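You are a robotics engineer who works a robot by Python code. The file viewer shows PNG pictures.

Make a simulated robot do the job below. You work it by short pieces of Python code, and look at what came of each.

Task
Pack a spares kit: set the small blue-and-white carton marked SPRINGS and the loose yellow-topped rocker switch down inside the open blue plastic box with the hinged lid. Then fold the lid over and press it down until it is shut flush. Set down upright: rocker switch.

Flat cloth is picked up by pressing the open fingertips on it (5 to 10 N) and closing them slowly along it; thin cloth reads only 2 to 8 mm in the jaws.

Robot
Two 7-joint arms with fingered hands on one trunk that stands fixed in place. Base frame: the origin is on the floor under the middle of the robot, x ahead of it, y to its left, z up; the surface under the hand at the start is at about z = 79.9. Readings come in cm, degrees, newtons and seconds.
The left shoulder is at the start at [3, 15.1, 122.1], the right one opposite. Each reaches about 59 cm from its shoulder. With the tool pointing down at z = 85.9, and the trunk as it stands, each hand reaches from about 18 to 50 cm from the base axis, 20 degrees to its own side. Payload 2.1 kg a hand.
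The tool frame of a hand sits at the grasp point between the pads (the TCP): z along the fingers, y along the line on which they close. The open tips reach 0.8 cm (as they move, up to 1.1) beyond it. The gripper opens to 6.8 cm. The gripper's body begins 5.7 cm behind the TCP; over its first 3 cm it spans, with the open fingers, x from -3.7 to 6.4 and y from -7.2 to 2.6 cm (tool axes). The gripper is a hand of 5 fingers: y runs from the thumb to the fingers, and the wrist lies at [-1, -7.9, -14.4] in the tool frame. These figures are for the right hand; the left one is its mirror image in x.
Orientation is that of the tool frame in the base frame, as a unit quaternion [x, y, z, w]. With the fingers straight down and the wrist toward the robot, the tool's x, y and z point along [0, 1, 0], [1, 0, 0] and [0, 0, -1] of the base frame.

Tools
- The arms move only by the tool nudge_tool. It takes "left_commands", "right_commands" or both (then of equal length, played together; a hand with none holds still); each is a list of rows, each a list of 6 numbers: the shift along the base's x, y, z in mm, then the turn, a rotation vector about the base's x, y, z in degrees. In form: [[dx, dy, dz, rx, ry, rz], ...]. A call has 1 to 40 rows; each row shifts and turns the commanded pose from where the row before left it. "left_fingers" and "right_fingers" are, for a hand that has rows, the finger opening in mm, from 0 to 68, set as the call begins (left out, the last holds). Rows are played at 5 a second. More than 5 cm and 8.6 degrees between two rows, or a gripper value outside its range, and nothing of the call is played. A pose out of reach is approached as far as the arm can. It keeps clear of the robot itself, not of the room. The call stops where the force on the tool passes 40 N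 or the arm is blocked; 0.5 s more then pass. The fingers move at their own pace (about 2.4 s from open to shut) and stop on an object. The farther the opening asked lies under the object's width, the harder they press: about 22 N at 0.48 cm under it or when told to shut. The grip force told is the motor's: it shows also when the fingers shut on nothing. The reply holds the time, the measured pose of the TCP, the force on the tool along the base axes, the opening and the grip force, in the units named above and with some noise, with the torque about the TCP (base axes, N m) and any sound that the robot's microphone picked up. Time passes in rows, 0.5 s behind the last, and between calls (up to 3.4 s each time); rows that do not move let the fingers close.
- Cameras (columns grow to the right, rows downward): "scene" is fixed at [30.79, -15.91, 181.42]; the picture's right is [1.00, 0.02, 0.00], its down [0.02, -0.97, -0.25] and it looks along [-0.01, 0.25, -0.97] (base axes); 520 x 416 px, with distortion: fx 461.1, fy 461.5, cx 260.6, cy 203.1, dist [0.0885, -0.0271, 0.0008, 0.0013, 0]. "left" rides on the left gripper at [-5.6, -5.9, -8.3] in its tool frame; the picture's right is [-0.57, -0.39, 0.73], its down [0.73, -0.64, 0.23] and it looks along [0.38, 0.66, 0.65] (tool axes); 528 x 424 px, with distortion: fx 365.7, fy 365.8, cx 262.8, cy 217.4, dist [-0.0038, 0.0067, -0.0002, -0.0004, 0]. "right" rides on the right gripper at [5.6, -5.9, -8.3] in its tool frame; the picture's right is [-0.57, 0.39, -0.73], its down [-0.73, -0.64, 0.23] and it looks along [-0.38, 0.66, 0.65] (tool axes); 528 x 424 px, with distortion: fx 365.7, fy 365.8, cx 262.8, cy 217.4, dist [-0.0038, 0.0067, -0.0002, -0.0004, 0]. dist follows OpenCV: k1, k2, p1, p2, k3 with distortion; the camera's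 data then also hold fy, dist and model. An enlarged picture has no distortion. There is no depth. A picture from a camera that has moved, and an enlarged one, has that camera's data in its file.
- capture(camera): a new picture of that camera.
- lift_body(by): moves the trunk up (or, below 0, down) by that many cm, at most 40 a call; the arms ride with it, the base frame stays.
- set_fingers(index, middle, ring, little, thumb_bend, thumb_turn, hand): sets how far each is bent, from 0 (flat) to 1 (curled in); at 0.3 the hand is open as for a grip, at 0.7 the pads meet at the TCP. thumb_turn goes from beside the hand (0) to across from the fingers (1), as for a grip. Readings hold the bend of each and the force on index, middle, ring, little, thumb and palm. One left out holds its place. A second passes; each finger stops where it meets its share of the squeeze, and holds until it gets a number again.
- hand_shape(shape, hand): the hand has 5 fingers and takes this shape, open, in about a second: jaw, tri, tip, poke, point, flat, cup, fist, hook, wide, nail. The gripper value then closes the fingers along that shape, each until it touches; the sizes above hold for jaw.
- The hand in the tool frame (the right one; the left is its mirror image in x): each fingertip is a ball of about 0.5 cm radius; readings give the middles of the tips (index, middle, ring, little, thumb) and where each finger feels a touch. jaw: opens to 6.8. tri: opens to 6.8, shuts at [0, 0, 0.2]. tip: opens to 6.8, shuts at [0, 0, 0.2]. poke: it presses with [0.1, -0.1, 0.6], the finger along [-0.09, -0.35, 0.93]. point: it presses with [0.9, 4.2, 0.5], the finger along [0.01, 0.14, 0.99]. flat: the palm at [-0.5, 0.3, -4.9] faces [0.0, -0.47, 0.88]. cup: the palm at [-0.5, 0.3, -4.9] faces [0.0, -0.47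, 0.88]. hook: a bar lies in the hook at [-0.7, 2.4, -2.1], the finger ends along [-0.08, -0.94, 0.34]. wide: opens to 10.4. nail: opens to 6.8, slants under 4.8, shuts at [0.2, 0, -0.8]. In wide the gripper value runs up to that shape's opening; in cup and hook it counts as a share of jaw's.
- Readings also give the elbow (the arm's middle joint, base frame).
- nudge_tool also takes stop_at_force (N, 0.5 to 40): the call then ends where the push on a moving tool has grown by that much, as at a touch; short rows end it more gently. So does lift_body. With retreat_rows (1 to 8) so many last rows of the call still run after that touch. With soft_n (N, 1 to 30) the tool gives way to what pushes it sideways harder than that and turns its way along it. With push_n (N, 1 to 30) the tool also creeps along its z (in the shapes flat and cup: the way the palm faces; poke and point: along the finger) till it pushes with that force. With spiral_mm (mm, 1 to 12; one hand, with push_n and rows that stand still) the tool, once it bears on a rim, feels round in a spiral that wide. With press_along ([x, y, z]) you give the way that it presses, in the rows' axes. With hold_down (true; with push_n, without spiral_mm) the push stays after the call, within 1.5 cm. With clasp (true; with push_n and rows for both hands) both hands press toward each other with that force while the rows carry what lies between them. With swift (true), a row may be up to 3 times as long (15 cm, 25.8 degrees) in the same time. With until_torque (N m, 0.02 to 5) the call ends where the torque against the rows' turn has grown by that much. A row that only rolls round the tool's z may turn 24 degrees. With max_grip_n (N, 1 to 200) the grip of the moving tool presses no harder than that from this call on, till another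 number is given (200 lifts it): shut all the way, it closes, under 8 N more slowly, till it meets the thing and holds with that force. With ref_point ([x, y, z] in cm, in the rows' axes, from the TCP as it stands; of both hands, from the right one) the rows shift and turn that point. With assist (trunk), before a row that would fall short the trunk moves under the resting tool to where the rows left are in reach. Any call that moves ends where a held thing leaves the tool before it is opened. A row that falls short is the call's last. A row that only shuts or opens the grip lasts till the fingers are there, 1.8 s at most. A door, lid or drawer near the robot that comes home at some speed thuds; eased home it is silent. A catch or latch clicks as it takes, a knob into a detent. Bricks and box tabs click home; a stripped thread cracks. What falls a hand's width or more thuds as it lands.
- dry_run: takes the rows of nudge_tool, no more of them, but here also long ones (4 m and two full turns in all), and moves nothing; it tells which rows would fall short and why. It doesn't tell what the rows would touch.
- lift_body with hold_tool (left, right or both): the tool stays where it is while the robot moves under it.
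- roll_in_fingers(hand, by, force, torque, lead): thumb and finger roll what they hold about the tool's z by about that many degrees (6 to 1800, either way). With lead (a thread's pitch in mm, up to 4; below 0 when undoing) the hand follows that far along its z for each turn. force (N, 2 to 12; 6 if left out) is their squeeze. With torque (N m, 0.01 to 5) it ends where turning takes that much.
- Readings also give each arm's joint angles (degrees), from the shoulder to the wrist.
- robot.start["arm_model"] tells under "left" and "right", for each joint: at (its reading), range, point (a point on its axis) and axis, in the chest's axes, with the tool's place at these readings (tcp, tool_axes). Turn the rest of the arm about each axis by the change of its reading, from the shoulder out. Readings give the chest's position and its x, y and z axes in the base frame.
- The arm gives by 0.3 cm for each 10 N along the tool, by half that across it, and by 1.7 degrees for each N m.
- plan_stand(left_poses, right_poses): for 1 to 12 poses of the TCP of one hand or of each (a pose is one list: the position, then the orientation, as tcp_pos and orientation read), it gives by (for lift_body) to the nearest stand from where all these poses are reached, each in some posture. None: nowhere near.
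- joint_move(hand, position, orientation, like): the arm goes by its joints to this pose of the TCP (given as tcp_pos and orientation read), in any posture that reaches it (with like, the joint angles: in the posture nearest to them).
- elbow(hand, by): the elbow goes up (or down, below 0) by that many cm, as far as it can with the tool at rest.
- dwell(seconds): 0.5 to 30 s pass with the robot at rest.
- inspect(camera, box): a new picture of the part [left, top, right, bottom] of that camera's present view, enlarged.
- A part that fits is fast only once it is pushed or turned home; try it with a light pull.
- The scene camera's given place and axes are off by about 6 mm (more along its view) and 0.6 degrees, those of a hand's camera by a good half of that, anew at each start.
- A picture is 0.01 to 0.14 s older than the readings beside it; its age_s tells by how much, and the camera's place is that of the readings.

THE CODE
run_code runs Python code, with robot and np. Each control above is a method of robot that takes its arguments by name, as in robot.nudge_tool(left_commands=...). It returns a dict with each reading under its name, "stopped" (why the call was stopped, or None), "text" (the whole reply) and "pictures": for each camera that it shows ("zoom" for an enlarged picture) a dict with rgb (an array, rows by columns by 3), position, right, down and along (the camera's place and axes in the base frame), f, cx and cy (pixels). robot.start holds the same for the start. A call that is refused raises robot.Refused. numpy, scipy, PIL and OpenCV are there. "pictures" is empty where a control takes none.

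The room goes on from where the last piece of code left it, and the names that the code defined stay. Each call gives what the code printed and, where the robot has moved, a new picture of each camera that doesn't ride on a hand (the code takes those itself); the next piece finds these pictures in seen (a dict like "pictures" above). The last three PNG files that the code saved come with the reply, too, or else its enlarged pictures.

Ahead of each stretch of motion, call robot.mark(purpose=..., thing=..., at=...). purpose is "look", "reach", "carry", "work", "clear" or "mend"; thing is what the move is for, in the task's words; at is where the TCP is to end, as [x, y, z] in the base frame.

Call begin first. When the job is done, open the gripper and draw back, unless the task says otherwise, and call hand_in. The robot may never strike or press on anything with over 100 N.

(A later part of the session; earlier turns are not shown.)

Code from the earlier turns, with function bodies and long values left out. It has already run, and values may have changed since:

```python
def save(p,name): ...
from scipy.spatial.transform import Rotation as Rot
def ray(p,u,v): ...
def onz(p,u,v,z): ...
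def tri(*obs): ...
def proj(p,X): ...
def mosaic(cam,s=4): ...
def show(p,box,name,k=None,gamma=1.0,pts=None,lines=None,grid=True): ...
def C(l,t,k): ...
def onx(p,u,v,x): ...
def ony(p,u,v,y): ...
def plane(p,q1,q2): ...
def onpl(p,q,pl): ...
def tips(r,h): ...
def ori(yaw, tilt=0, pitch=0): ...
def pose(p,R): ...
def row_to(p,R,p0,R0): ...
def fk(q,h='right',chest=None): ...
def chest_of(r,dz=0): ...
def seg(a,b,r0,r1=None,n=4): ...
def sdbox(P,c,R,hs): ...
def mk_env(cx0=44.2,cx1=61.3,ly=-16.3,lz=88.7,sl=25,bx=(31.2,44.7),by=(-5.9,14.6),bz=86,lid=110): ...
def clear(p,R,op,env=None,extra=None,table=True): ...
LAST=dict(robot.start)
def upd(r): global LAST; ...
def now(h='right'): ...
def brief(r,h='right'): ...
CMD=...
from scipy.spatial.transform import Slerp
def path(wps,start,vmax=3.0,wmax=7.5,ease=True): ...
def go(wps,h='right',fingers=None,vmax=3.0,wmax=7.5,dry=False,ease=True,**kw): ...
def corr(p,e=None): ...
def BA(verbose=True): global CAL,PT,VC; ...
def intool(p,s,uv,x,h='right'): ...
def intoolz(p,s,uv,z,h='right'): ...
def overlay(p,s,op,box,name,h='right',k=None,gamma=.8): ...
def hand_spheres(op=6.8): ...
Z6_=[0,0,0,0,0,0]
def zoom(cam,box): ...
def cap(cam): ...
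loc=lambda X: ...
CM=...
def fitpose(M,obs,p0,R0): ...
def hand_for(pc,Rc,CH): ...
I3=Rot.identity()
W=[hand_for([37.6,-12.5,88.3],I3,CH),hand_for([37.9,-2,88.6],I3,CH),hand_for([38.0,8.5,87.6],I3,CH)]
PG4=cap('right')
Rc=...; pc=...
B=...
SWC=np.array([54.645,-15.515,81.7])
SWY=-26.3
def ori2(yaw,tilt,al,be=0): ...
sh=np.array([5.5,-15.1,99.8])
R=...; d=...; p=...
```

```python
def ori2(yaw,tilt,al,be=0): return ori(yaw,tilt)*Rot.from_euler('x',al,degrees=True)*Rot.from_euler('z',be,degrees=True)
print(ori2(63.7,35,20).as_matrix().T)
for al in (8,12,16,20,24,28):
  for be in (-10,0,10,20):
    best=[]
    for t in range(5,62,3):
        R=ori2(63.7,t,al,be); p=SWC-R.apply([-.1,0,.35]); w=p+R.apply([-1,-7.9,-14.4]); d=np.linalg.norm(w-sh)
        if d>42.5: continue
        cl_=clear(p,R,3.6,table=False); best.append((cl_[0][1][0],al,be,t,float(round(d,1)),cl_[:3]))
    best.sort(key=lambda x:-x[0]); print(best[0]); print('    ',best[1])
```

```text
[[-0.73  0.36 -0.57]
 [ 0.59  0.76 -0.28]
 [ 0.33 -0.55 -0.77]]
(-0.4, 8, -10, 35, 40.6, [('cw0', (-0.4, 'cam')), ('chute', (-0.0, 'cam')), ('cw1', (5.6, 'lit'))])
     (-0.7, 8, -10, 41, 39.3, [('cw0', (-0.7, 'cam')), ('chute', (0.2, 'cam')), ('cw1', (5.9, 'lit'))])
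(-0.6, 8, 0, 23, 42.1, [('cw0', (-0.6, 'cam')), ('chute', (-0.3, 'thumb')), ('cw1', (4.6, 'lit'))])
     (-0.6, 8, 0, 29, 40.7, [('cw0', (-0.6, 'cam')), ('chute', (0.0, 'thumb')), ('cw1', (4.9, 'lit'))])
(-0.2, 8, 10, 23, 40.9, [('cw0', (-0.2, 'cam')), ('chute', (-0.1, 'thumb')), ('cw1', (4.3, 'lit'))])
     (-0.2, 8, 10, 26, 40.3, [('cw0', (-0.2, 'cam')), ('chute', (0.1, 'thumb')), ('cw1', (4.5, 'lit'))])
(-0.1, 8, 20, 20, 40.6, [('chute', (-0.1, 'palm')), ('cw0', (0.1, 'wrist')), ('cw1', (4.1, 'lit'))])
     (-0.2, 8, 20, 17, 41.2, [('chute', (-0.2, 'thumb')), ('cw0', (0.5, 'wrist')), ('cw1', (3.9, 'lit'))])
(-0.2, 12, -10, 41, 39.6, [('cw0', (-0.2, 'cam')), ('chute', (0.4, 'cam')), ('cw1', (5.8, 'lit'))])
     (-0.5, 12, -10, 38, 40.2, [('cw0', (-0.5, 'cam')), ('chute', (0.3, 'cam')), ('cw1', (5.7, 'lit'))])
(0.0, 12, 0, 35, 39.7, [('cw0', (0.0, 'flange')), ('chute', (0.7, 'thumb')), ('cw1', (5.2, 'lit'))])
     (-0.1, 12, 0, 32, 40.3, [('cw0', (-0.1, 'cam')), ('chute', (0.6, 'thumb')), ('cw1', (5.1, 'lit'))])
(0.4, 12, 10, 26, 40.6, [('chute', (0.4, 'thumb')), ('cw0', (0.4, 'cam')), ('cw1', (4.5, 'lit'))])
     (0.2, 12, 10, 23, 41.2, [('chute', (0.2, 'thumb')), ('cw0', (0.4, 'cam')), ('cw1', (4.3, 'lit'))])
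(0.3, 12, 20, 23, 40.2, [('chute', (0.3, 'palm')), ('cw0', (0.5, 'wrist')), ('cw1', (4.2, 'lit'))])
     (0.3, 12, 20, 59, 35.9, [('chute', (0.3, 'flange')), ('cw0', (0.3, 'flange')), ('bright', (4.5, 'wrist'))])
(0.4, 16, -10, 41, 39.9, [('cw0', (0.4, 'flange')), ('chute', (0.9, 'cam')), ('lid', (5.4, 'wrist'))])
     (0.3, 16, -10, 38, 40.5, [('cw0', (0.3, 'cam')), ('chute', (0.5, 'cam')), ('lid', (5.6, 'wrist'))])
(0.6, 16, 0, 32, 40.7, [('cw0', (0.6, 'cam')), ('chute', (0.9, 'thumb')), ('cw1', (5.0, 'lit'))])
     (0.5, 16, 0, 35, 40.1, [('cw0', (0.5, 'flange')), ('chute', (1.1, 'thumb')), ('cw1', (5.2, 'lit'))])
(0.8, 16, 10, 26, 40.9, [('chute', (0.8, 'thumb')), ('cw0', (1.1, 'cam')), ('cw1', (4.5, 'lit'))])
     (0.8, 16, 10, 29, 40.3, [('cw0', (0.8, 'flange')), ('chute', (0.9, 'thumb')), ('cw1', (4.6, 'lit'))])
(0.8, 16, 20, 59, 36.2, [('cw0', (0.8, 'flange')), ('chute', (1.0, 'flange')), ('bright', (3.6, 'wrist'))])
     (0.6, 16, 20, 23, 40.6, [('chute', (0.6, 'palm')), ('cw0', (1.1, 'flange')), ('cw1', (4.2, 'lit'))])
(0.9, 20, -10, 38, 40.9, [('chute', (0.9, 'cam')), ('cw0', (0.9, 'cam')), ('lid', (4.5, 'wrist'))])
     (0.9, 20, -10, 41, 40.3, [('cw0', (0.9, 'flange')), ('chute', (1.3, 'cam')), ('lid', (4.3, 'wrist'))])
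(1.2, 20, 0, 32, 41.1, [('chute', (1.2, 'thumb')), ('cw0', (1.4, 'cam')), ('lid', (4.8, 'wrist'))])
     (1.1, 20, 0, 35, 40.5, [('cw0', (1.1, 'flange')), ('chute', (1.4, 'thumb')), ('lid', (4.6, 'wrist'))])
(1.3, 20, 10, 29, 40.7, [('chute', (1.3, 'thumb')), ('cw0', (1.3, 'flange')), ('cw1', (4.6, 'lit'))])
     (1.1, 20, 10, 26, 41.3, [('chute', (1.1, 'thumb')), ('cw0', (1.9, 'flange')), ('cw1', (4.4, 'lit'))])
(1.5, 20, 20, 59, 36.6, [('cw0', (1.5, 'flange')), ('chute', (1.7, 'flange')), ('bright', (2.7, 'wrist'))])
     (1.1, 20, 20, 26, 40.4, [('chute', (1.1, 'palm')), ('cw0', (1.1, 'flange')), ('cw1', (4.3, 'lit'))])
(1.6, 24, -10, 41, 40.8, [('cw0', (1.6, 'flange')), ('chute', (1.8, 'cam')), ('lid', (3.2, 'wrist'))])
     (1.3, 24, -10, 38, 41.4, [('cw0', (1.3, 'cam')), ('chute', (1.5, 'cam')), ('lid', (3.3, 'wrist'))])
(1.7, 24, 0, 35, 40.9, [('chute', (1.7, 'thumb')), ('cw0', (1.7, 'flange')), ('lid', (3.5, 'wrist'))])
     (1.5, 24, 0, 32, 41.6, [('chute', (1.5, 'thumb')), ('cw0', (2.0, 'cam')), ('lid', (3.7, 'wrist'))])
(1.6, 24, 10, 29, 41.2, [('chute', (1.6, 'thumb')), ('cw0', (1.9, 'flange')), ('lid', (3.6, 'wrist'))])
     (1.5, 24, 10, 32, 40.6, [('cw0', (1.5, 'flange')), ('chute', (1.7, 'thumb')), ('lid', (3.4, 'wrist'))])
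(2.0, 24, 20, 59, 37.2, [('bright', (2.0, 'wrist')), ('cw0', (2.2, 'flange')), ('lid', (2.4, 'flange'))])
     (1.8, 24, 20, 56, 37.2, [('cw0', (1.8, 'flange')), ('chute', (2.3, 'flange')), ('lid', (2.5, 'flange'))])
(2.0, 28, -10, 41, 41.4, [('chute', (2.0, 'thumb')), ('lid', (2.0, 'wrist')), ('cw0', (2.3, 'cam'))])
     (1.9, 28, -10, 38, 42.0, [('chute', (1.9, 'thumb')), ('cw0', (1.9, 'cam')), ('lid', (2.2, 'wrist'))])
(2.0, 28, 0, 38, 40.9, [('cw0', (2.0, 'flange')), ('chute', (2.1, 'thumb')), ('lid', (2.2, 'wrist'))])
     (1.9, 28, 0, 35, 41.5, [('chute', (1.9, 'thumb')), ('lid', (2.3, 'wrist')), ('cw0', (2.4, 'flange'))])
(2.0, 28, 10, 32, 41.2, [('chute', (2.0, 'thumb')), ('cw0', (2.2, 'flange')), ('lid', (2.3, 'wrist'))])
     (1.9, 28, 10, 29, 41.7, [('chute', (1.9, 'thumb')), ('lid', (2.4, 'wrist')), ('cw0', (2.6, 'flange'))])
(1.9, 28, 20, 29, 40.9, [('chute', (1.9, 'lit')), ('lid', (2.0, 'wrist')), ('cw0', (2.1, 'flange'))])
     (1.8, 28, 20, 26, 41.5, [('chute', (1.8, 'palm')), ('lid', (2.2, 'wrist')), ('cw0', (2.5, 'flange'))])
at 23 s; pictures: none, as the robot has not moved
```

```python
RS=ori2(63.7,31,21,4); GS=SWC-RS.apply([-.1,0,.35]); print(GS,RS.as_matrix().T)
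pC,RC=CMD['right']
WA=[(pC+[0,-.3,4.5],RC),([37.5,-1,91.0],Slerp([0,1],Rot.concatenate([RC,RS]))(.5)),([41,-9.5,89.5],RS)]
PRE=GS+[-2.6,1.1,3.0]
WB=[([47.5,-12.8,87.3],RS),(PRE,RS)]
rows,ps=path(WA,CMD['right'],2.5); rows2,ps2=path(WB,ps[-1],2); rows3,ps3=path([(GS,RS)],ps2[-1],1)
for op,PS in ((8.8,ps),(6,ps2),(3.8,ps3)):
    for p,R in PS: print(p,clear(p,R,op,table=False)[:2])
print(robot.dry_run(right_commands=rows+rows2+rows3)['text'])
```

```text
[ 54.48 -15.28  81.93] [[-0.73  0.43 -0.54]
 [ 0.63  0.73 -0.27]
 [ 0.27 -0.53 -0.8 ]]
[36.29  8.61 84.88] [('bleft', (1.2, 'idx')), ('bnear', (3.5, 'idx'))]
[36.29  8.52 86.76] [('bleft', (2.6, 'idx')), ('bnear', (4.4, 'idx'))]
[36.29  8.28 88.5 ] [('bleft', (4.2, 'idx')), ('bnear', (5.5, 'idx'))]
[36.41  7.   89.47] [('bleft', (5.5, 'idx')), ('bnear', (6.5, 'idx'))]
[36.68  4.58 90.26] [('lid', (7.3, 'lit')), ('bnear', (7.4, 'idx'))]
[37.05  1.73 90.79] [('lid', (6.8, 'lit')), ('bright', (7.5, 'thumb'))]
[37.47 -0.87 91.  ] [('lid', (6.1, 'lit')), ('bright', (7.5, 'thumb'))]
[38.03 -3.04 90.94] [('lid', (5.1, 'lit')), ('bfar', (7.0, 'mid'))]
[38.84 -5.18 90.7 ] [('lid', (4.0, 'lit')), ('bfar', (6.1, 'mid'))]
[39.83 -7.3  90.25] [('lid', (2.6, 'lit')), ('bright', (4.8, 'idx'))]
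[40.6  -8.77 89.79] [('lid', (1.5, 'lit')), ('bright', (3.8, 'idx'))]
[41.  -9.5 89.5] [('lid', (1.1, 'lit')), ('bright', (3.5, 'idx'))]
[41.54 -9.83 89.38] [('lid', (2.4, 'lit')), ('bright', (3.6, 'idx'))]
[ 42.62 -10.46  89.09] [('lid', (2.0, 'mid')), ('bfar', (3.6, 'idx'))]
[ 44.16 -11.29  88.6 ] [('lid', (1.6, 'mid')), ('cw0', (2.4, 'thumb'))]
[ 45.69 -12.04  88.04] [('cw0', (0.9, 'thumb')), ('chute', (1.5, 'thumb'))]
[ 47.23 -12.69  87.42] [('cw0', (0.0, 'thumb')), ('chute', (0.3, 'thumb'))]
[ 48.75 -13.26  86.72] [('chute', (-0.3, 'thumb')), ('cw0', (1.2, 'thumb'))]
[ 50.28 -13.75  85.89] [('chute', (-0.0, 'thumb')), ('cw0', (2.5, 'thumb'))]
[ 51.34 -14.05  85.26] [('chute', (0.1, 'thumb')), ('cw0', (3.0, 'flange'))]
[ 51.88 -14.18  84.93] [('chute', (0.3, 'thumb')), ('cw0', (2.9, 'flange'))]
[ 52.06 -14.26  84.72] [('chute', (0.8, 'thumb')), ('cw0', (2.7, 'flange'))]
[ 52.41 -14.41  84.31] [('chute', (0.9, 'thumb')), ('cw0', (2.6, 'flange'))]
[ 52.92 -14.63  83.72] [('chute', (1.0, 'thumb')), ('cw0', (2.3, 'flange'))]
[ 53.43 -14.84  83.13] [('chute', (1.1, 'thumb')), ('cw0', (1.9, 'flange'))]
[ 53.94 -15.06  82.54] [('chute', (1.2, 'thumb')), ('cw0', (1.7, 'flange'))]
[ 54.3  -15.21  82.13] [('chute', (1.3, 'thumb')), ('cw0', (1.6, 'flange'))]
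[ 54.48 -15.28  81.93] [('chute', (1.3, 'thumb')), ('cw0', (1.6, 'flange'))]
every row is in reach
right fingertips at the last pose, as now bent (base frame): [[56.8, -12.3, 80.5], [57.4, -13.1, 81.0], [58.2, -13.4, 81.8], [58.3, -13.7, 83.3], [52.0, -18.1, 82.8]]
at 23 s; pictures: scene
```

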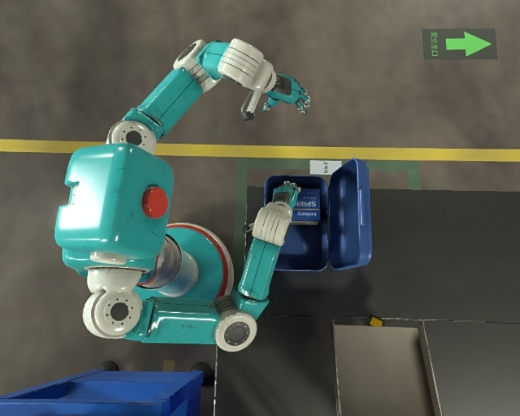

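```python
robot.mark(purpose='clear',thing='carton marked SPRINGS',at=[36.3,8.3,88.4])
r=upd(robot.nudge_tool(right_commands=[[0,0,-1,0,0,0]]+[Z6_]*3,right_fingers=84)); brief(r)
CMD['right']=(pC+[0,0,-.1],RC)
if r['stopped'] is None and r['right_opening']>7.8:
    robot.mark(purpose='reach',thing='rocker switch',at=[float(v) for v in GS])
    WA=[(pC+[0,-.1,4.0],RC),([37.0,-1,90.3],Slerp([0,1],Rot.concatenate([RC,RS]))(.5)),([39.8,-10.3,88.3],RS)]
    r=go(WA,vmax=2.5)
    r=upd(robot.hand_shape(shape='tri',hand='right')); brief(r)
save(cap('right'),'a.png'); B=zoom('scene',[240,160,440,340]); save(B,'b.png')
```

```text
stopped None
clock: 24.0
right_tcp_pos: [36.37, 8.62, 83.83]
right_orientation: [-0.018, 0.985, -0.007, 0.173]
right_wrist_force: [-0.5, -0.7, 0.1]
right_mean force: [0.02, -0.22, 0.38]
right_torque: [0.02, -0.02, -0.02]
right_opening: 8.38
right_finger_force: 0.1
right_shape: wide
right_bend: [0.23, 0.24, 0.23, 0.15, 0.0, 1.0]
right_finger forces: [0.0, 0.1, 0.0, 0.0, 0.0, 0.0]
right_fingertips: [[0.39, 4.57, -0.31], [-0.71, 4.58, -0.26], [-1.75, 4.6, -0.38], [-2.9, 4.53, -1.85], [-0.06, -4.73, -0.31]]
right_joint angles: [67.9, 9.4, -58.5, 98.8, 56.1, -76.7, -25.5]
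right_elbow: [24.92, -16.59, 90.01]
right joints allow a turn about the tool's z of: [120.0, -90.0]
trunk travel left (down, up): [-24.0, 66.4]
chest position: [3.8, 0.09, 100.06]
chest axes: [[0.9892, -0.0002, -0.1465], [0.0, 1.0, -0.0016], [0.1465, 0.0016, 0.9892]]
stopped None
clock: 26.9
right_tcp_pos: [39.72, -10.36, 88.19]
right_orientation: [0.293, 0.902, -0.223, 0.225]
right_wrist_force: [-0.2, -0.6, -0.4]
right_torque: [-0.02, -0.01, 0.01]
right_opening: 8.36
right_finger_force: 0.1
right_shape: wide
right_bend: [0.24, 0.24, 0.22, 0.14, 0.0, 1.0]
right_finger forces: [0.0, 0.1, 0.0, 0.1, 0.1, 0.0]
right_fingertips: [[0.44, 4.61, -0.21], [-0.71, 4.58, -0.26], [-1.92, 4.7, -0.47], [-2.9, 4.53, -1.85], [0.05, -4.7, -0.35]]
right_joint angles: [75.3, 34.1, -54.9, 115.4, 45.2, -101.5, -3.9]
right_elbow: [23.43, -25.46, 93.62]
right joints allow a turn about the tool's z of: [50.0, -170.0]
trunk travel left (down, up): [-24.0, 66.4]
chest position: [3.81, 0.13, 100.05]
chest axes: [[0.9892, -0.0001, -0.1464], [0.0, 1.0, -0.0008], [0.1464, 0.0008, 0.9892]]
stopped None
clock: 27.8
right_tcp_pos: [39.72, -10.33, 88.22]
right_orientation: [0.293, 0.902, -0.222, 0.226]
right_wrist_force: [0.5, 0.1, 0.5]
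right_torque: [-0.01, 0.02, -0.01]
right_opening: 6.51
right_finger_force: 0.1
right_shape: tri
right_bend: [0.3, 0.3, 0.92, 0.91, 0.34, 0.98]
right_finger forces: [0.0, 0.1, 0.1, 0.0, 0.0, 0.1]
right_fingertips: [[0.56, 3.84, 0.14], [-0.6, 3.88, 0.17], [-1.72, -0.42, -3.29], [-2.39, -0.63, -3.6], [0.03, -3.91, 0.02]]
right_joint angles: [75.3, 34.0, -54.8, 115.5, 45.2, -101.5, -3.9]
right_elbow: [23.43, -25.46, 93.62]
trunk travel left (down, up): [-24.0, 66.4]
chest position: [3.81, 0.13, 100.05]
chest axes: [[0.9892, -0.0001, -0.1464], [0.0, 1.0, -0.0008], [0.1464, 0.0008, 0.9892]]
at 28 s; pictures: scene, a.png, b.png
```

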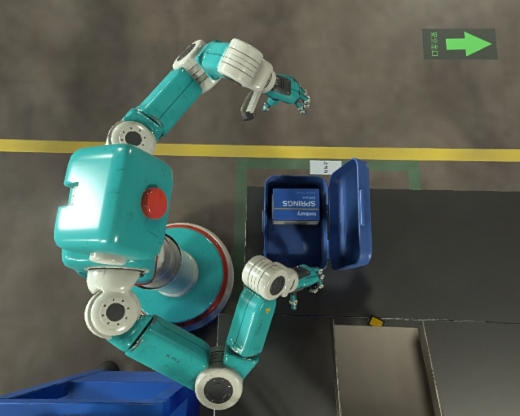

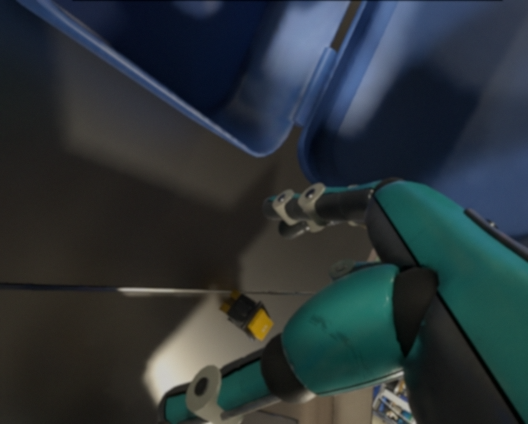

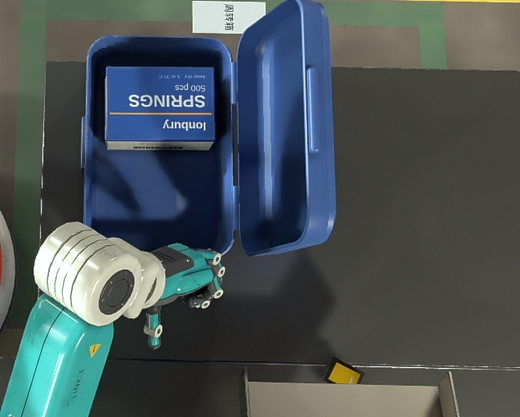

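```python
_hs=hand_spheres
def hand_tri(op=6.8):
    S,N=_hs(op); keep=[i for i,n in enumerate(N) if n not in('ring','lit')]
    ex=seg([-1.9,1.5,-4.9],[-1.9,1.9,-2.0],.7)+seg([-1.9,1.9,-2.0],[-1.8,0,-2.1],.65)+seg([-3.1,1,-5.2],[-3,1.4,-2.8],.7)+seg([-3,1.4,-2.8],[-2.6,0,-2.7],.6)
    return np.vstack([S[keep],ex]),[N[i] for i in keep]+['curl']*len(ex)
hand_spheres=hand_tri
B=zoom('scene',[230,235,350,331]); overlay(B,LAST,6.8,(0,0,520,416),'a.png',k=1.9)
def swlines(p,c=np.array([54.645,-15.515,79.9]),R=Rot.from_euler('z',SWY,degrees=True)):
    L=[]
    for hx,hy,z0,z1 in ((1.535,1.165,2.48,2.78),(1.33,1.0,.9,2.48)):
        cs=[(hx,hy),(-hx,hy),(-hx,-hy),(hx,-hy),(hx,hy)]
        for z in (z0,z1): L.append([proj(p,c+R.apply([x,y,z])) for x,y in cs])
        for x,y in cs: L.append([proj(p,c+R.apply([x,y,z])) for z in (z0,z1)])
    for x in (-1.09,1.09):
        for s in (-1,1): L.append([proj(p,c+R.apply(q)) for q in ([x,s*.92,.9],[x,s*.92,0],[x,s*.29,0],[x,s*.29,.9])])
    return L
A=zoom('right',[200,275,300,355]); A3=A; show(A,(0,0,528,422),'b.png',k=1.8,gamma=.6,lines=swlines(A))
PRE=GS+[-3.2,1.5,2.6]
WB=[([45,-11.0,86.6],RS),([48.6,-12.3,85.4],RS),(PRE,RS)]
rows2,ps2=path(WB,CMD['right'],1.5)
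for i,(p,R) in enumerate(ps2): op=max(3.8,6.8-.5*i); print(p,op,clear(p,R,op,table=False)[:3])
print(PRE+RS.apply([[0,-2.4,.3],[.5,2.4,.4]]))
```

```text
a.png origin 0 0 scale 1.9
b.png origin 0 0 scale 1.8
[ 40.27 -10.31  88.15] 6.8 [('bright', (2.5, 'idx')), ('lid', (3.0, 'mid')), ('bfar', (3.1, 'idx'))]
[ 41.21 -10.38  87.84] 6.3 [('bright', (2.5, 'idx')), ('lid', (2.5, 'mid')), ('bfar', (2.8, 'idx'))]
[ 42.53 -10.55  87.41] 5.8 [('lid', (1.7, 'mid')), ('bfar', (2.6, 'idx')), ('bright', (2.6, 'idx'))]
[ 43.84 -10.77  86.98] 5.3 [('lid', (1.1, 'mid')), ('bfar', (2.8, 'idx')), ('bright', (2.8, 'idx'))]
[ 45.13 -11.03  86.56] 4.8 [('lid', (1.4, 'mid')), ('chute', (2.6, 'thumb')), ('cw0', (2.6, 'thumb'))]
[ 46.4  -11.4   86.13] 4.3 [('lid', (1.4, 'idx')), ('chute', (2.4, 'thumb')), ('cw0', (2.4, 'thumb'))]
[ 47.66 -11.89  85.71] 3.8 [('lid', (1.5, 'idx')), ('chute', (2.3, 'thumb')), ('cw0', (2.6, 'thumb'))]
[ 48.88 -12.43  85.31] 3.8 [('chute', (2.0, 'thumb')), ('lid', (2.1, 'idx')), ('cw0', (2.9, 'thumb'))]
[ 50.06 -13.04  84.92] 3.8 [('chute', (1.7, 'thumb')), ('lid', (2.7, 'idx')), ('cw0', (3.0, 'flange'))]
[ 50.88 -13.53  84.66] 3.8 [('chute', (1.5, 'thumb')), ('cw0', (2.6, 'flange')), ('lid', (3.2, 'idx'))]
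[ 51.28 -13.78  84.53] 3.8 [('chute', (1.3, 'thumb')), ('cw0', (2.5, 'flange')), ('lid', (3.5, 'palm'))]
[[ 49.84 -15.69  84.94]
 [ 52.54 -12.04  83.29]]
at 28 s; pictures: a.png, b.png
```

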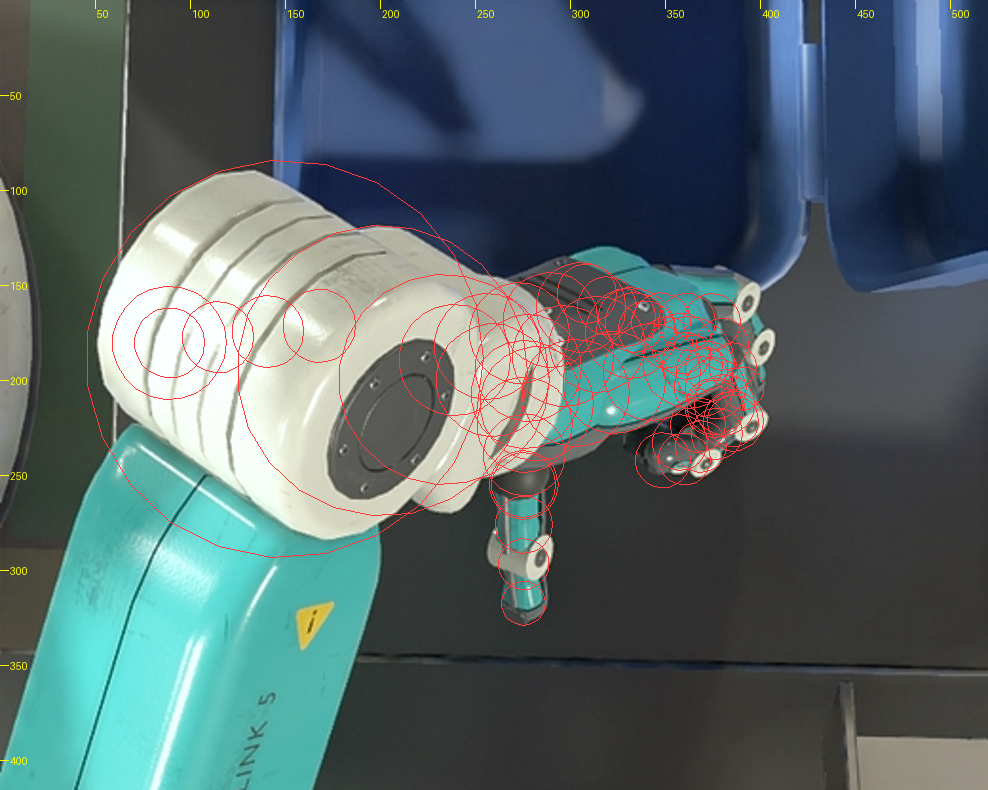

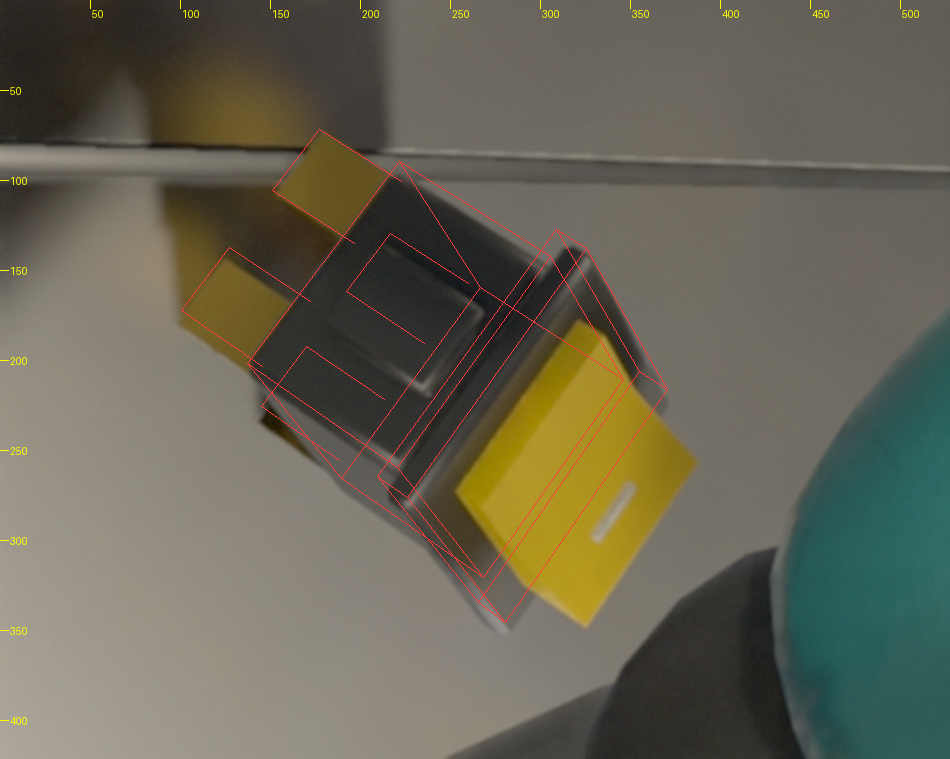

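```python
WB=[([44.6,-11.4,86.5],RS),([48.6,-12.4,85.3],RS),(PRE,RS)]
r=go(WB,vmax=1.4,fingers=38,stop_at_force=5)
A=cap('right'); show(A,(0,0,528,424),'a.png',k=1.9,gamma=.6,lines=swlines(A),pts=[proj(A,X) for X in tips(LAST,'right')])
B=zoom('scene',[280,245,400,341]); show(B,(0,0,520,416),'b.png',k=1.7)
```

```text
stopped None
clock: 33.4
right_tcp_pos: [51.28, -13.76, 84.51]
right_orientation: [0.293, 0.902, -0.222, 0.226]
right_wrist_force: [0.2, -0.3, 0.4]
right_torque: [0.0, 0.03, 0.03]
right_opening: 3.75
right_finger_force: 0.0
right_shape: tri
right_bend: [0.48, 0.48, 0.95, 0.96, 0.49, 1.0]
right_finger forces: [0.1, 0.1, 0.0, 0.0, 0.1, 0.0]
right_fingertips: [[0.6, 2.29, 0.33], [-0.63, 2.46, 0.22], [-1.69, -0.52, -3.61], [-2.38, -0.51, -4.16], [0.02, -2.36, 0.21]]
right_joint angles: [79.2, 24.1, -56.4, 68.8, 43.0, -75.1, -29.4]
right_elbow: [25.3, -22.31, 94.44]
right joints allow a turn about the tool's z of: [120.0, -30.0]
trunk travel left (down, up): [-24.0, 66.4]
chest position: [3.85, 0.14, 100.04]
chest axes: [[0.9892, -0.0001, -0.1468], [0.0, 1.0, -0.0009], [0.1468, 0.0009, 0.9892]]
a.png origin 0 0 scale 1.9
b.png origin 0 0 scale 1.7
at 33 s; pictures: scene, a.png, b.png
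```

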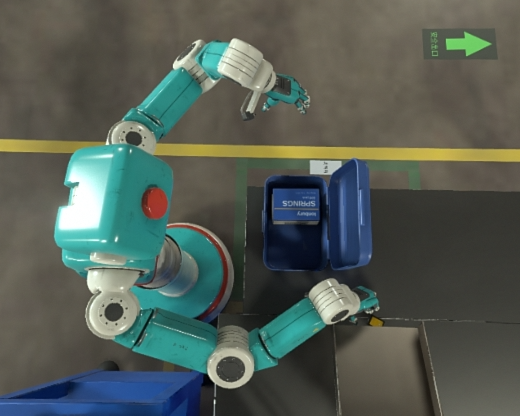

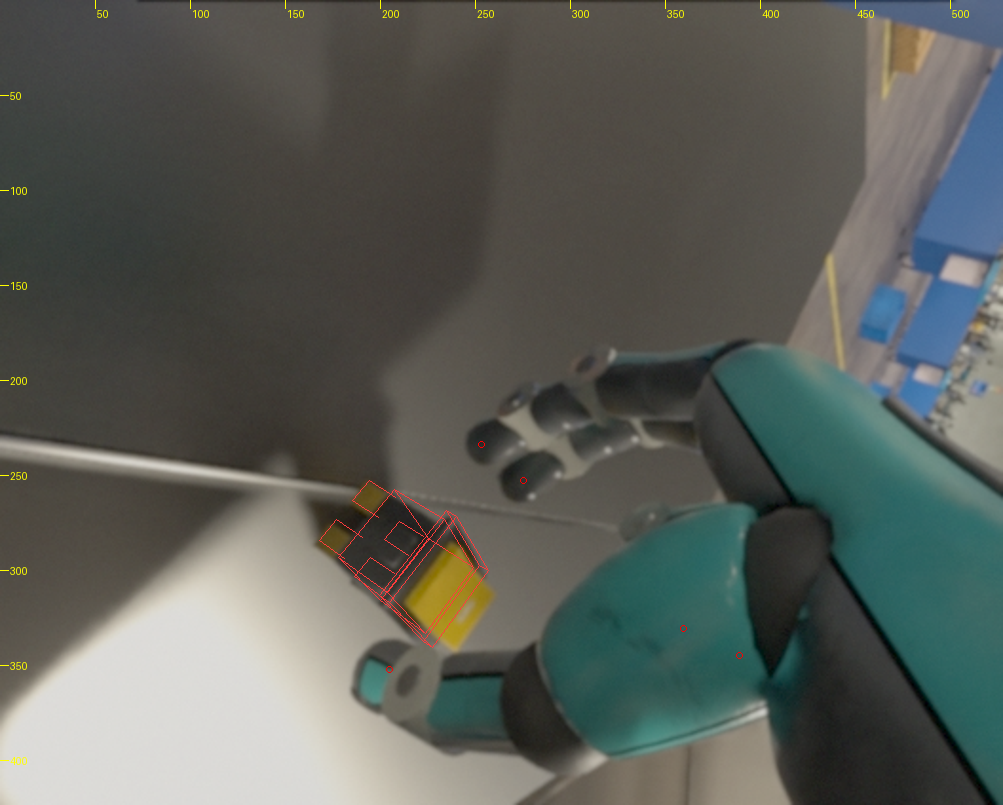

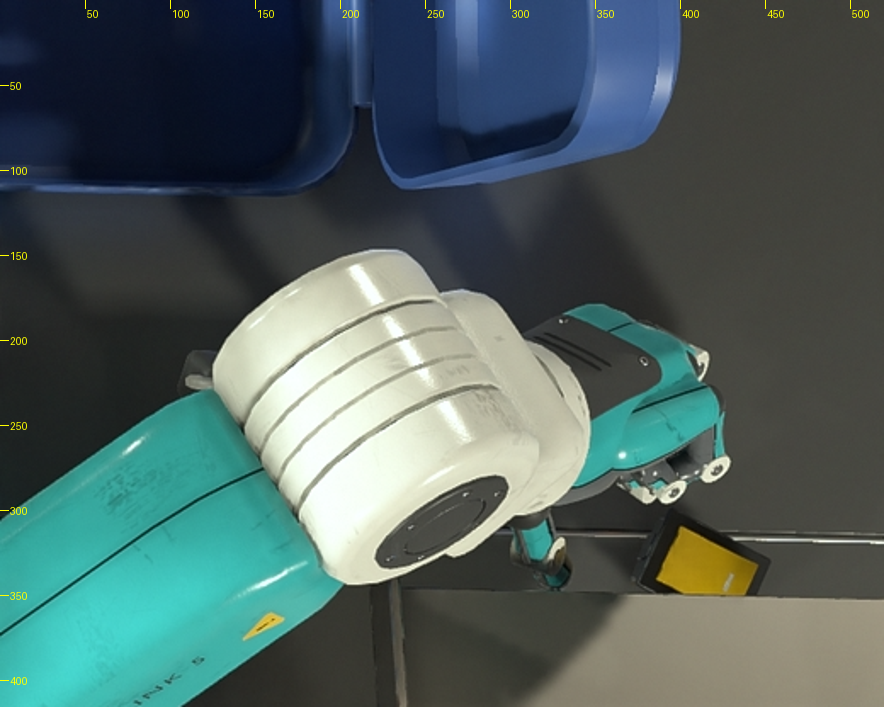

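```python
SB=np.array([54.64,-15.56,79.9]); SR=Rot.from_euler('z',SWY,degrees=True)
def insw(p,R,X): return SR.inv().apply(np.array(p)+R.apply(X)-SB)
def tp(h): return np.array([[.58,h,.38],[-.6,h+.05,.3],[0,-h,.25]])
print('thumb IP',intool(A,LAST,(408/1.9,680/1.9),.65),'MCP',intool(A,LAST,(560/1.9,705/1.9),0))
for R_ in (RS,ori2(63.7,31,20,0)):
    g=np.array([54.45,-15.32,81.9])
    for h in (2.4,1.6): print(h,insw(g,R_,tp(h)))
    print(clear(g,R_,3.8)[:4])
```

```text
thumb IP [ 0.65 -2.95 -1.31] MCP [ 0.   -2.82 -3.4 ]
2.4 [[ 0.    2.27  0.74]
 [ 0.97  2.27  1.42]
 [-0.74 -2.19  2.45]]
1.6 [[-0.19  1.52  0.95]
 [ 0.78  1.52  1.63]
 [-0.55 -1.45  2.23]]
[('table', (0.4, 'idx')), ('chute', (1.3, 'thumb')), ('cw0', (1.5, 'flange')), ('lid', (4.5, 'wrist'))]
2.4 [[-0.17  2.26  0.69]
 [ 0.81  2.33  1.35]
 [-0.58 -2.21  2.5 ]]
1.6 [[-0.31  1.5   0.93]
 [ 0.67  1.58  1.58]
 [-0.44 -1.46  2.27]]
[('table', (0.3, 'idx')), ('chute', (1.1, 'thumb')), ('cw0', (1.3, 'cam')), ('cw1', (4.9, 'curl'))]
at 33 s; pictures: none, as the robot has not moved
```

```python
def hand_tri2(op=6.8):
    S,N=hand_tri(op); keep=[i for i,n in enumerate(N) if n!='thumb']; h=op/2+.5
    ip=[0,-2.0-.39*h,-1.3]
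    ex=seg([0,-h,.22],ip,.52,.65)+seg(ip,[0,-2.8,-3.35],.6,.85)+seg([0,-2.8,-3.35],[0,-2.0,-5.0],.85,1.2)+[[0,-1.5,-6.2,1.1]]
    return np.vstack([S[keep],ex]),[N[i] for i in keep]+['th%d'%i for i in range(len(ex))]
hand_spheres=hand_tri2
overlay(A,LAST,3.8,(150,150,528,424),'a.png',k=2.5,gamma=.6); overlay(B,LAST,3.8,(80,120,480,400),'b.png',k=2.4)
for al in (15,17,19,21):
  for be in (0,5):
    for t in (26,30,34):
        R=ori2(63.7,t,al,be); c_=SB+SR.apply([0,-.06,1.85]); p=c_-R.apply([0,0,.3]); w=p+R.apply([-1,-7.9,-14.4])
        print(al,be,t,round(np.linalg.norm(w-sh),1),clear(p,R,3.8,table=False)[:2],insw(p,R,tp(1.65)).round(1).tolist())
```

```text
a.png origin 150 150 scale 2.5
b.png origin 80 120 scale 2.4
15 0 26 42.0 [('cw0', (-0.2, 'cam')), ('chute', (0.2, 'th11'))] [[-0.3, 1.5, 1.1], [0.7, 1.6, 1.7], [-0.2, -1.6, 2.3]]
15 0 30 41.1 [('cw0', (0.2, 'cam')), ('chute', (0.4, 'th11'))] [[-0.3, 1.5, 1.1], [0.7, 1.6, 1.8], [-0.2, -1.6, 2.3]]
15 0 34 40.2 [('cw0', (0.4, 'cam')), ('chute', (0.6, 'th11'))] [[-0.2, 1.5, 1.1], [0.7, 1.6, 1.8], [-0.3, -1.6, 2.2]]
15 5 26 41.4 [('chute', (0.3, 'th11')), ('cw0', (0.4, 'cam'))] [[-0.2, 1.6, 1.2], [0.9, 1.5, 1.8], [-0.3, -1.6, 2.2]]
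15 5 30 40.5 [('chute', (0.5, 'th11')), ('cw0', (0.5, 'cam'))] [[-0.1, 1.6, 1.2], [0.9, 1.5, 1.9], [-0.4, -1.6, 2.2]]
15 5 34 39.7 [('cw0', (0.2, 'flange')), ('chute', (0.7, 'th11'))] [[-0.1, 1.6, 1.2], [0.9, 1.5, 1.9], [-0.4, -1.6, 2.2]]
17 0 26 42.1 [('cw0', (0.0, 'cam')), ('chute', (0.3, 'th11'))] [[-0.3, 1.5, 1.1], [0.8, 1.6, 1.7], [-0.2, -1.6, 2.3]]
17 0 30 41.2 [('chute', (0.5, 'th10')), ('cw0', (0.5, 'cam'))] [[-0.2, 1.5, 1.1], [0.8, 1.6, 1.7], [-0.3, -1.6, 2.3]]
17 0 34 40.4 [('cw0', (0.7, 'cam')), ('chute', (0.8, 'th11'))] [[-0.2, 1.5, 1.1], [0.8, 1.6, 1.8], [-0.3, -1.6, 2.3]]
17 5 26 41.6 [('chute', (0.4, 'th11')), ('cw0', (0.7, 'cam'))] [[-0.1, 1.5, 1.1], [0.9, 1.5, 1.7], [-0.4, -1.6, 2.3]]
17 5 30 40.7 [('chute', (0.6, 'th11')), ('cw0', (0.9, 'cam'))] [[-0.1, 1.5, 1.1], [0.9, 1.5, 1.8], [-0.4, -1.6, 2.2]]
17 5 34 39.9 [('cw0', (0.5, 'flange')), ('chute', (0.9, 'th11'))] [[-0.0, 1.5, 1.1], [0.9, 1.5, 1.9], [-0.4, -1.6, 2.2]]
19 0 26 42.4 [('cw0', (0.3, 'cam')), ('chute', (0.4, 'th10'))] [[-0.3, 1.5, 1.0], [0.8, 1.5, 1.6], [-0.3, -1.6, 2.4]]
19 0 30 41.4 [('chute', (0.6, 'th10')), ('cw0', (0.9, 'cam'))] [[-0.2, 1.5, 1.0], [0.8, 1.5, 1.7], [-0.3, -1.6, 2.4]]
19 0 34 40.6 [('chute', (0.9, 'th10')), ('cw0', (1.1, 'cam'))] [[-0.1, 1.5, 1.0], [0.8, 1.5, 1.7], [-0.3, -1.6, 2.3]]
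19 5 26 41.8 [('chute', (0.5, 'th10')), ('cw0', (1.0, 'cam'))] [[-0.1, 1.5, 1.1], [0.9, 1.5, 1.7], [-0.4, -1.6, 2.3]]
19 5 30 40.9 [('chute', (0.8, 'th10')), ('cw0', (1.3, 'cam'))] [[-0.1, 1.5, 1.1], [0.9, 1.5, 1.8], [-0.4, -1.6, 2.3]]
19 5 34 40.1 [('cw0', (0.7, 'flange')), ('chute', (1.0, 'th10'))] [[-0.0, 1.5, 1.1], [0.9, 1.5, 1.8], [-0.4, -1.6, 2.3]]
21 0 26 42.6 [('chute', (0.5, 'th10')), ('cw0', (0.6, 'cam'))] [[-0.2, 1.5, 1.0], [0.8, 1.5, 1.6], [-0.3, -1.6, 2.4]]
21 0 30 41.7 [('chute', (0.7, 'th10')), ('cw0', (1.1, 'cam'))] [[-0.2, 1.5, 1.0], [0.8, 1.5, 1.6], [-0.3, -1.6, 2.4]]
21 0 34 40.8 [('chute', (1.0, 'th10')), ('cw0', (1.4, 'flange'))] [[-0.1, 1.5, 1.0], [0.8, 1.5, 1.7], [-0.4, -1.6, 2.4]]
21 5 26 42.0 [('chute', (0.6, 'th10')), ('cw0', (1.3, 'cam'))] [[-0.1, 1.5, 1.0], [0.9, 1.5, 1.6], [-0.4, -1.6, 2.4]]
21 5 30 41.1 [('chute', (0.9, 'th10')), ('cw0', (1.7, 'cam'))] [[-0.0, 1.5, 1.0], [0.9, 1.5, 1.7], [-0.4, -1.6, 2.3]]
21 5 34 40.3 [('cw0', (1.0, 'flange')), ('chute', (1.1, 'th10'))] [[0.0, 1.5, 1.0], [0.9, 1.5, 1.8], [-0.5, -1.6, 2.3]]
at 33 s; pictures: a.png, b.png
```

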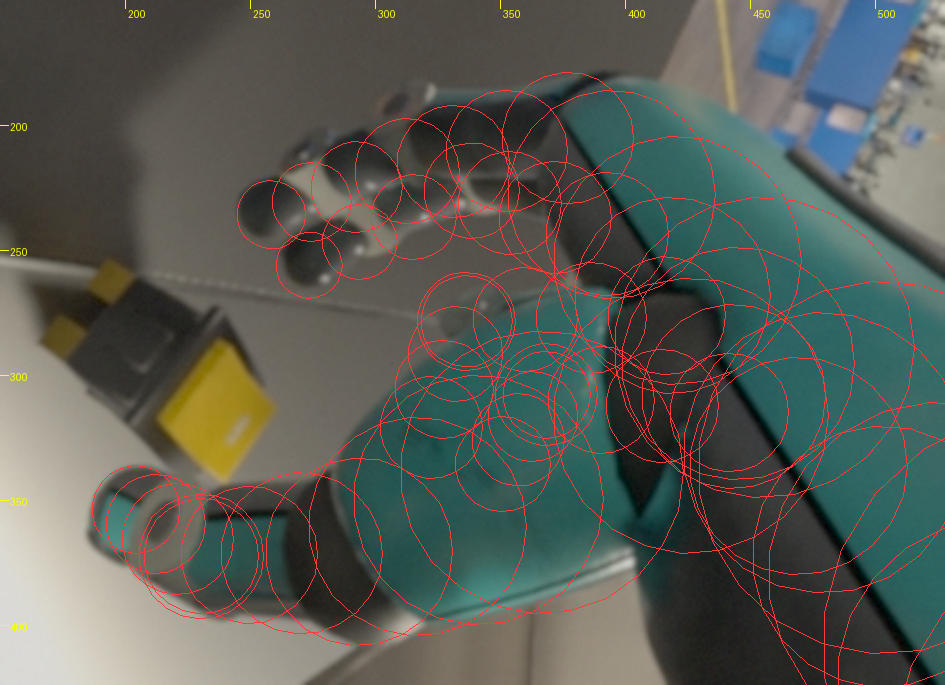

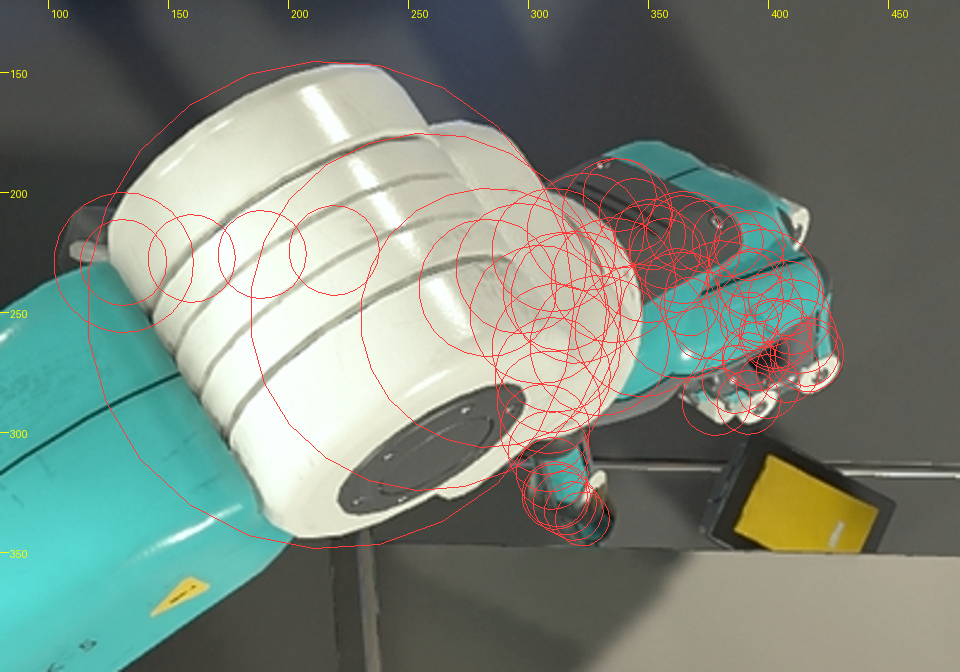

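```python
RS2=ori2(63.7,33,19,1); c_=SB+SR.apply([0,-.06,1.87]); GS2=c_-RS2.apply([0,0,.3])
W=[(GS2+[-1.7,.85,1.0],RS2),(GS2,RS2)]
rows,ps=path(W,CMD['right'],.7)
for p,R in ps: print(clear(p,R,3.8)[:2],insw(p,R,tp(2.4)).round(1).tolist())
if min(clear(p,R,3.8,table=False)[0][1][0] for p,R in ps)>=.6:
    robot.mark(purpose='reach',thing='rocker switch',at=[float(v) for v in GS2])
    r=go(W,vmax=.7,stop_at_force=4)
    A=zoom('right',[130,190,370,382]); show(A,(0,0,528,422),'a.png',k=1.9,gamma=.6,lines=swlines(A,SB),pts=[proj(A,X) for X in tips(LAST,'right')])
    B=zoom('scene',[300,265,400,345]); show(B,(0,0,520,416),'b.png',k=1.7)
    print(insw(*now(),np.array(LAST['right_fingertips'])))
```

```text
[('chute', (0.8, 'th5')), ('cw0', (2.4, 'flange'))] [[-3.4, 2.2, 3.2], [-2.4, 2.2, 3.9], [-4.1, -2.2, 4.9]]
[('chute', (0.8, 'th6')), ('cw0', (2.1, 'flange'))] [[-3.1, 2.2, 2.9], [-2.1, 2.2, 3.6], [-3.8, -2.3, 4.6]]
[('chute', (0.8, 'th6')), ('cw0', (1.9, 'flange'))] [[-2.6, 2.2, 2.5], [-1.7, 2.2, 3.2], [-3.3, -2.3, 4.2]]
[('chute', (0.8, 'th7')), ('cw0', (1.5, 'flange'))] [[-2.2, 2.2, 2.1], [-1.2, 2.2, 2.8], [-2.7, -2.3, 3.8]]
[('chute', (0.8, 'th7')), ('cw0', (1.3, 'flange'))] [[-1.7, 2.2, 1.7], [-0.7, 2.3, 2.4], [-2.2, -2.3, 3.4]]
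[('chute', (0.8, 'th9')), ('cw0', (1.1, 'flange'))] [[-1.2, 2.2, 1.4], [-0.2, 2.2, 2.1], [-1.7, -2.3, 3.1]]
[('table', (0.8, 'idx')), ('chute', (0.9, 'th10'))] [[-0.6, 2.2, 1.1], [0.4, 2.2, 1.8], [-1.1, -2.3, 2.8]]
[('table', (0.6, 'idx')), ('chute', (0.8, 'th10'))] [[-0.2, 2.2, 0.9], [0.8, 2.2, 1.6], [-0.7, -2.3, 2.6]]
[('table', (0.5, 'idx')), ('chute', (0.8, 'th10'))] [[0.0, 2.2, 0.9], [1.0, 2.2, 1.6], [-0.5, -2.3, 2.5]]
stopped None
clock: 36.4
right_tcp_pos: [54.64, -15.42, 82.14]
right_orientation: [0.268, 0.908, -0.215, 0.241]
right_wrist_force: [0.2, -0.5, -1.5]
right_torque: [0.03, 0.0, 0.04]
right_opening: 3.75
right_finger_force: 0.1
right_shape: tri
right_bend: [0.48, 0.48, 0.95, 0.96, 0.49, 1.0]
right_finger forces: [0.0, 0.0, 0.1, 0.0, 0.0, 0.0]
right_fingertips: [[0.6, 2.29, 0.33], [-0.63, 2.46, 0.22], [-1.69, -0.52, -3.61], [-2.38, -0.51, -4.16], [0.02, -2.36, 0.21]]
right_joint angles: [80.4, 18.5, -55.8, 48.0, 45.9, -62.0, -44.0]
right_elbow: [25.55, -19.89, 94.79]
right joints allow a turn about the tool's z of: [100.0, -10.0]
trunk travel left (down, up): [-24.0, 66.4]
chest position: [3.86, 0.14, 100.04]
chest axes: [[0.9891, -0.0001, -0.147], [0.0, 1.0, -0.0009], [0.147, 0.0009, 0.9891]]
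a.png origin 0 0 scale 1.9
b.png origin 0 0 scale 1.7
[[ 0.05  2.2   1.05]
 [ 1.05  2.37  1.77]
 [-0.63  0.77  6.17]
 [-0.33  0.95  6.98]
 [-0.42 -2.18  2.68]]
at 36 s; pictures: scene, a.png, b.png
```

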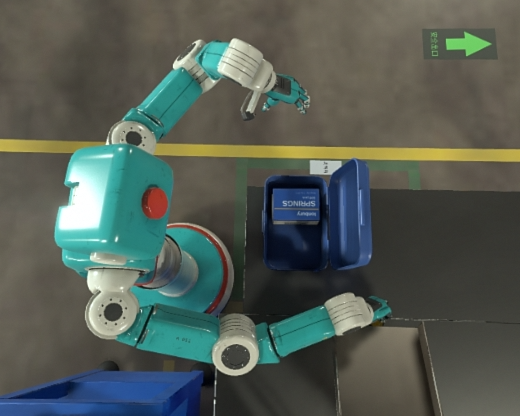

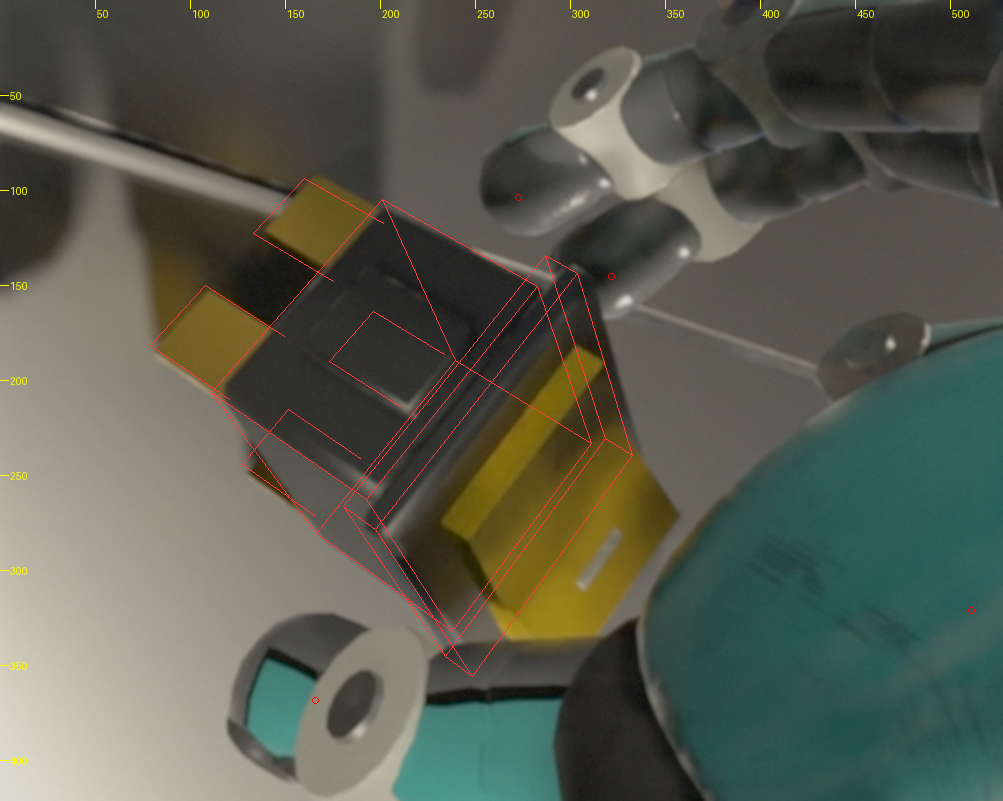

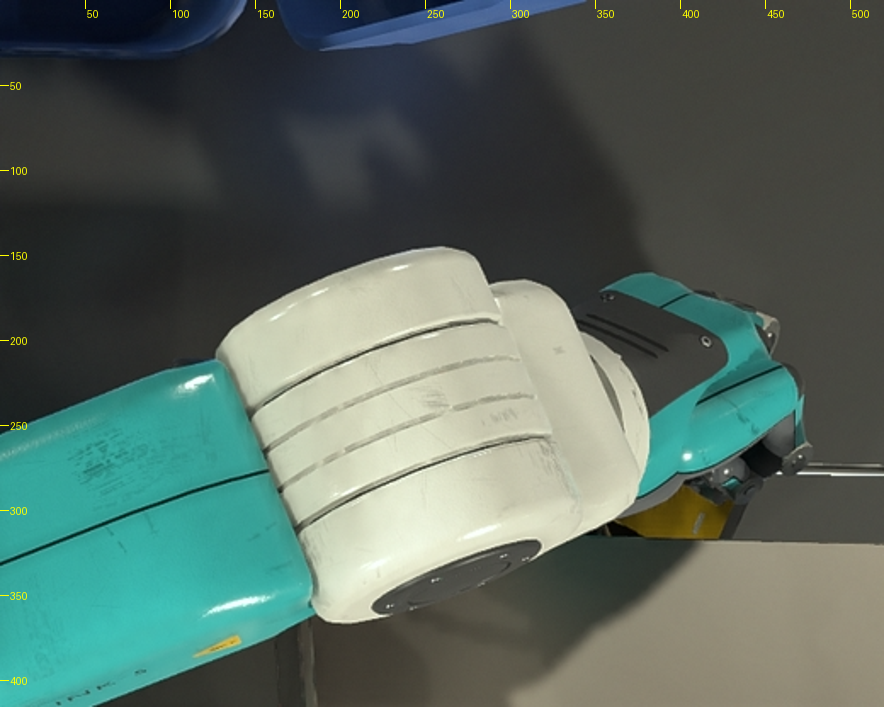

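```python
d=np.array([-.05,-.04,-.14])
r=upd(robot.nudge_tool(right_commands=[list(d*10)+[0,0,0]]+[Z6_]*7,right_fingers=10,max_grip_n=6)); brief(r)
CMD['right']=(CMD['right'][0]+d,CMD['right'][1])
A=zoom('right',[130,190,370,382]); show(A,(0,0,528,422),'a.png',k=1.9,gamma=.5,lines=swlines(A,SB))
print(insw(*now(),np.array(LAST['right_fingertips'])))
```

```text
stopped None
clock: 38.1
right_tcp_pos: [54.37, -15.57, 81.89]
right_orientation: [0.269, 0.908, -0.215, 0.241]
right_wrist_force: [-0.5, 0.2, -0.2]
right_mean force: [0.38, -0.05, 0.28]
right_torque: [0.0, -0.01, 0.02]
right_opening: 1.96
right_finger_force: 5.9
right_shape: tri
right_bend: [0.59, 0.59, 1.0, 1.0, 0.58, 1.0]
right_finger forces: [3.4, 2.6, 0.1, 0.0, 5.9, 0.0]
right_fingertips: [[0.47, 1.49, 0.25], [-0.67, 1.38, 0.22], [-1.67, -0.46, -4.16], [-2.35, -0.47, -4.54], [0.08, -1.54, 0.17]]
right_touch: [[0.5, 1.09, 0.22], [-0.54, 1.18, 0.28], -, -, [0.05, -1.24, 0.09]]
right_joint angles: [80.0, 19.0, -55.8, 48.8, 45.8, -62.1, -43.7]
right_elbow: [25.62, -20.3, 94.63]
right joints allow a turn about the tool's z of: [100.0, -10.0]
trunk travel left (down, up): [-24.0, 66.4]
chest position: [3.86, 0.14, 100.04]
chest axes: [[0.9891, -0.0001, -0.147], [0.0, 1.0, -0.0009], [0.147, 0.0009, 0.9891]]
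a.png origin 0 0 scale 1.9
[[-0.21  1.21  1.14]
 [ 0.7   1.09  1.83]
 [-1.09  0.75  6.33]
 [-0.72  0.85  7.01]
 [-0.51 -1.64  2.21]]
at 38 s; pictures: scene, a.png
```

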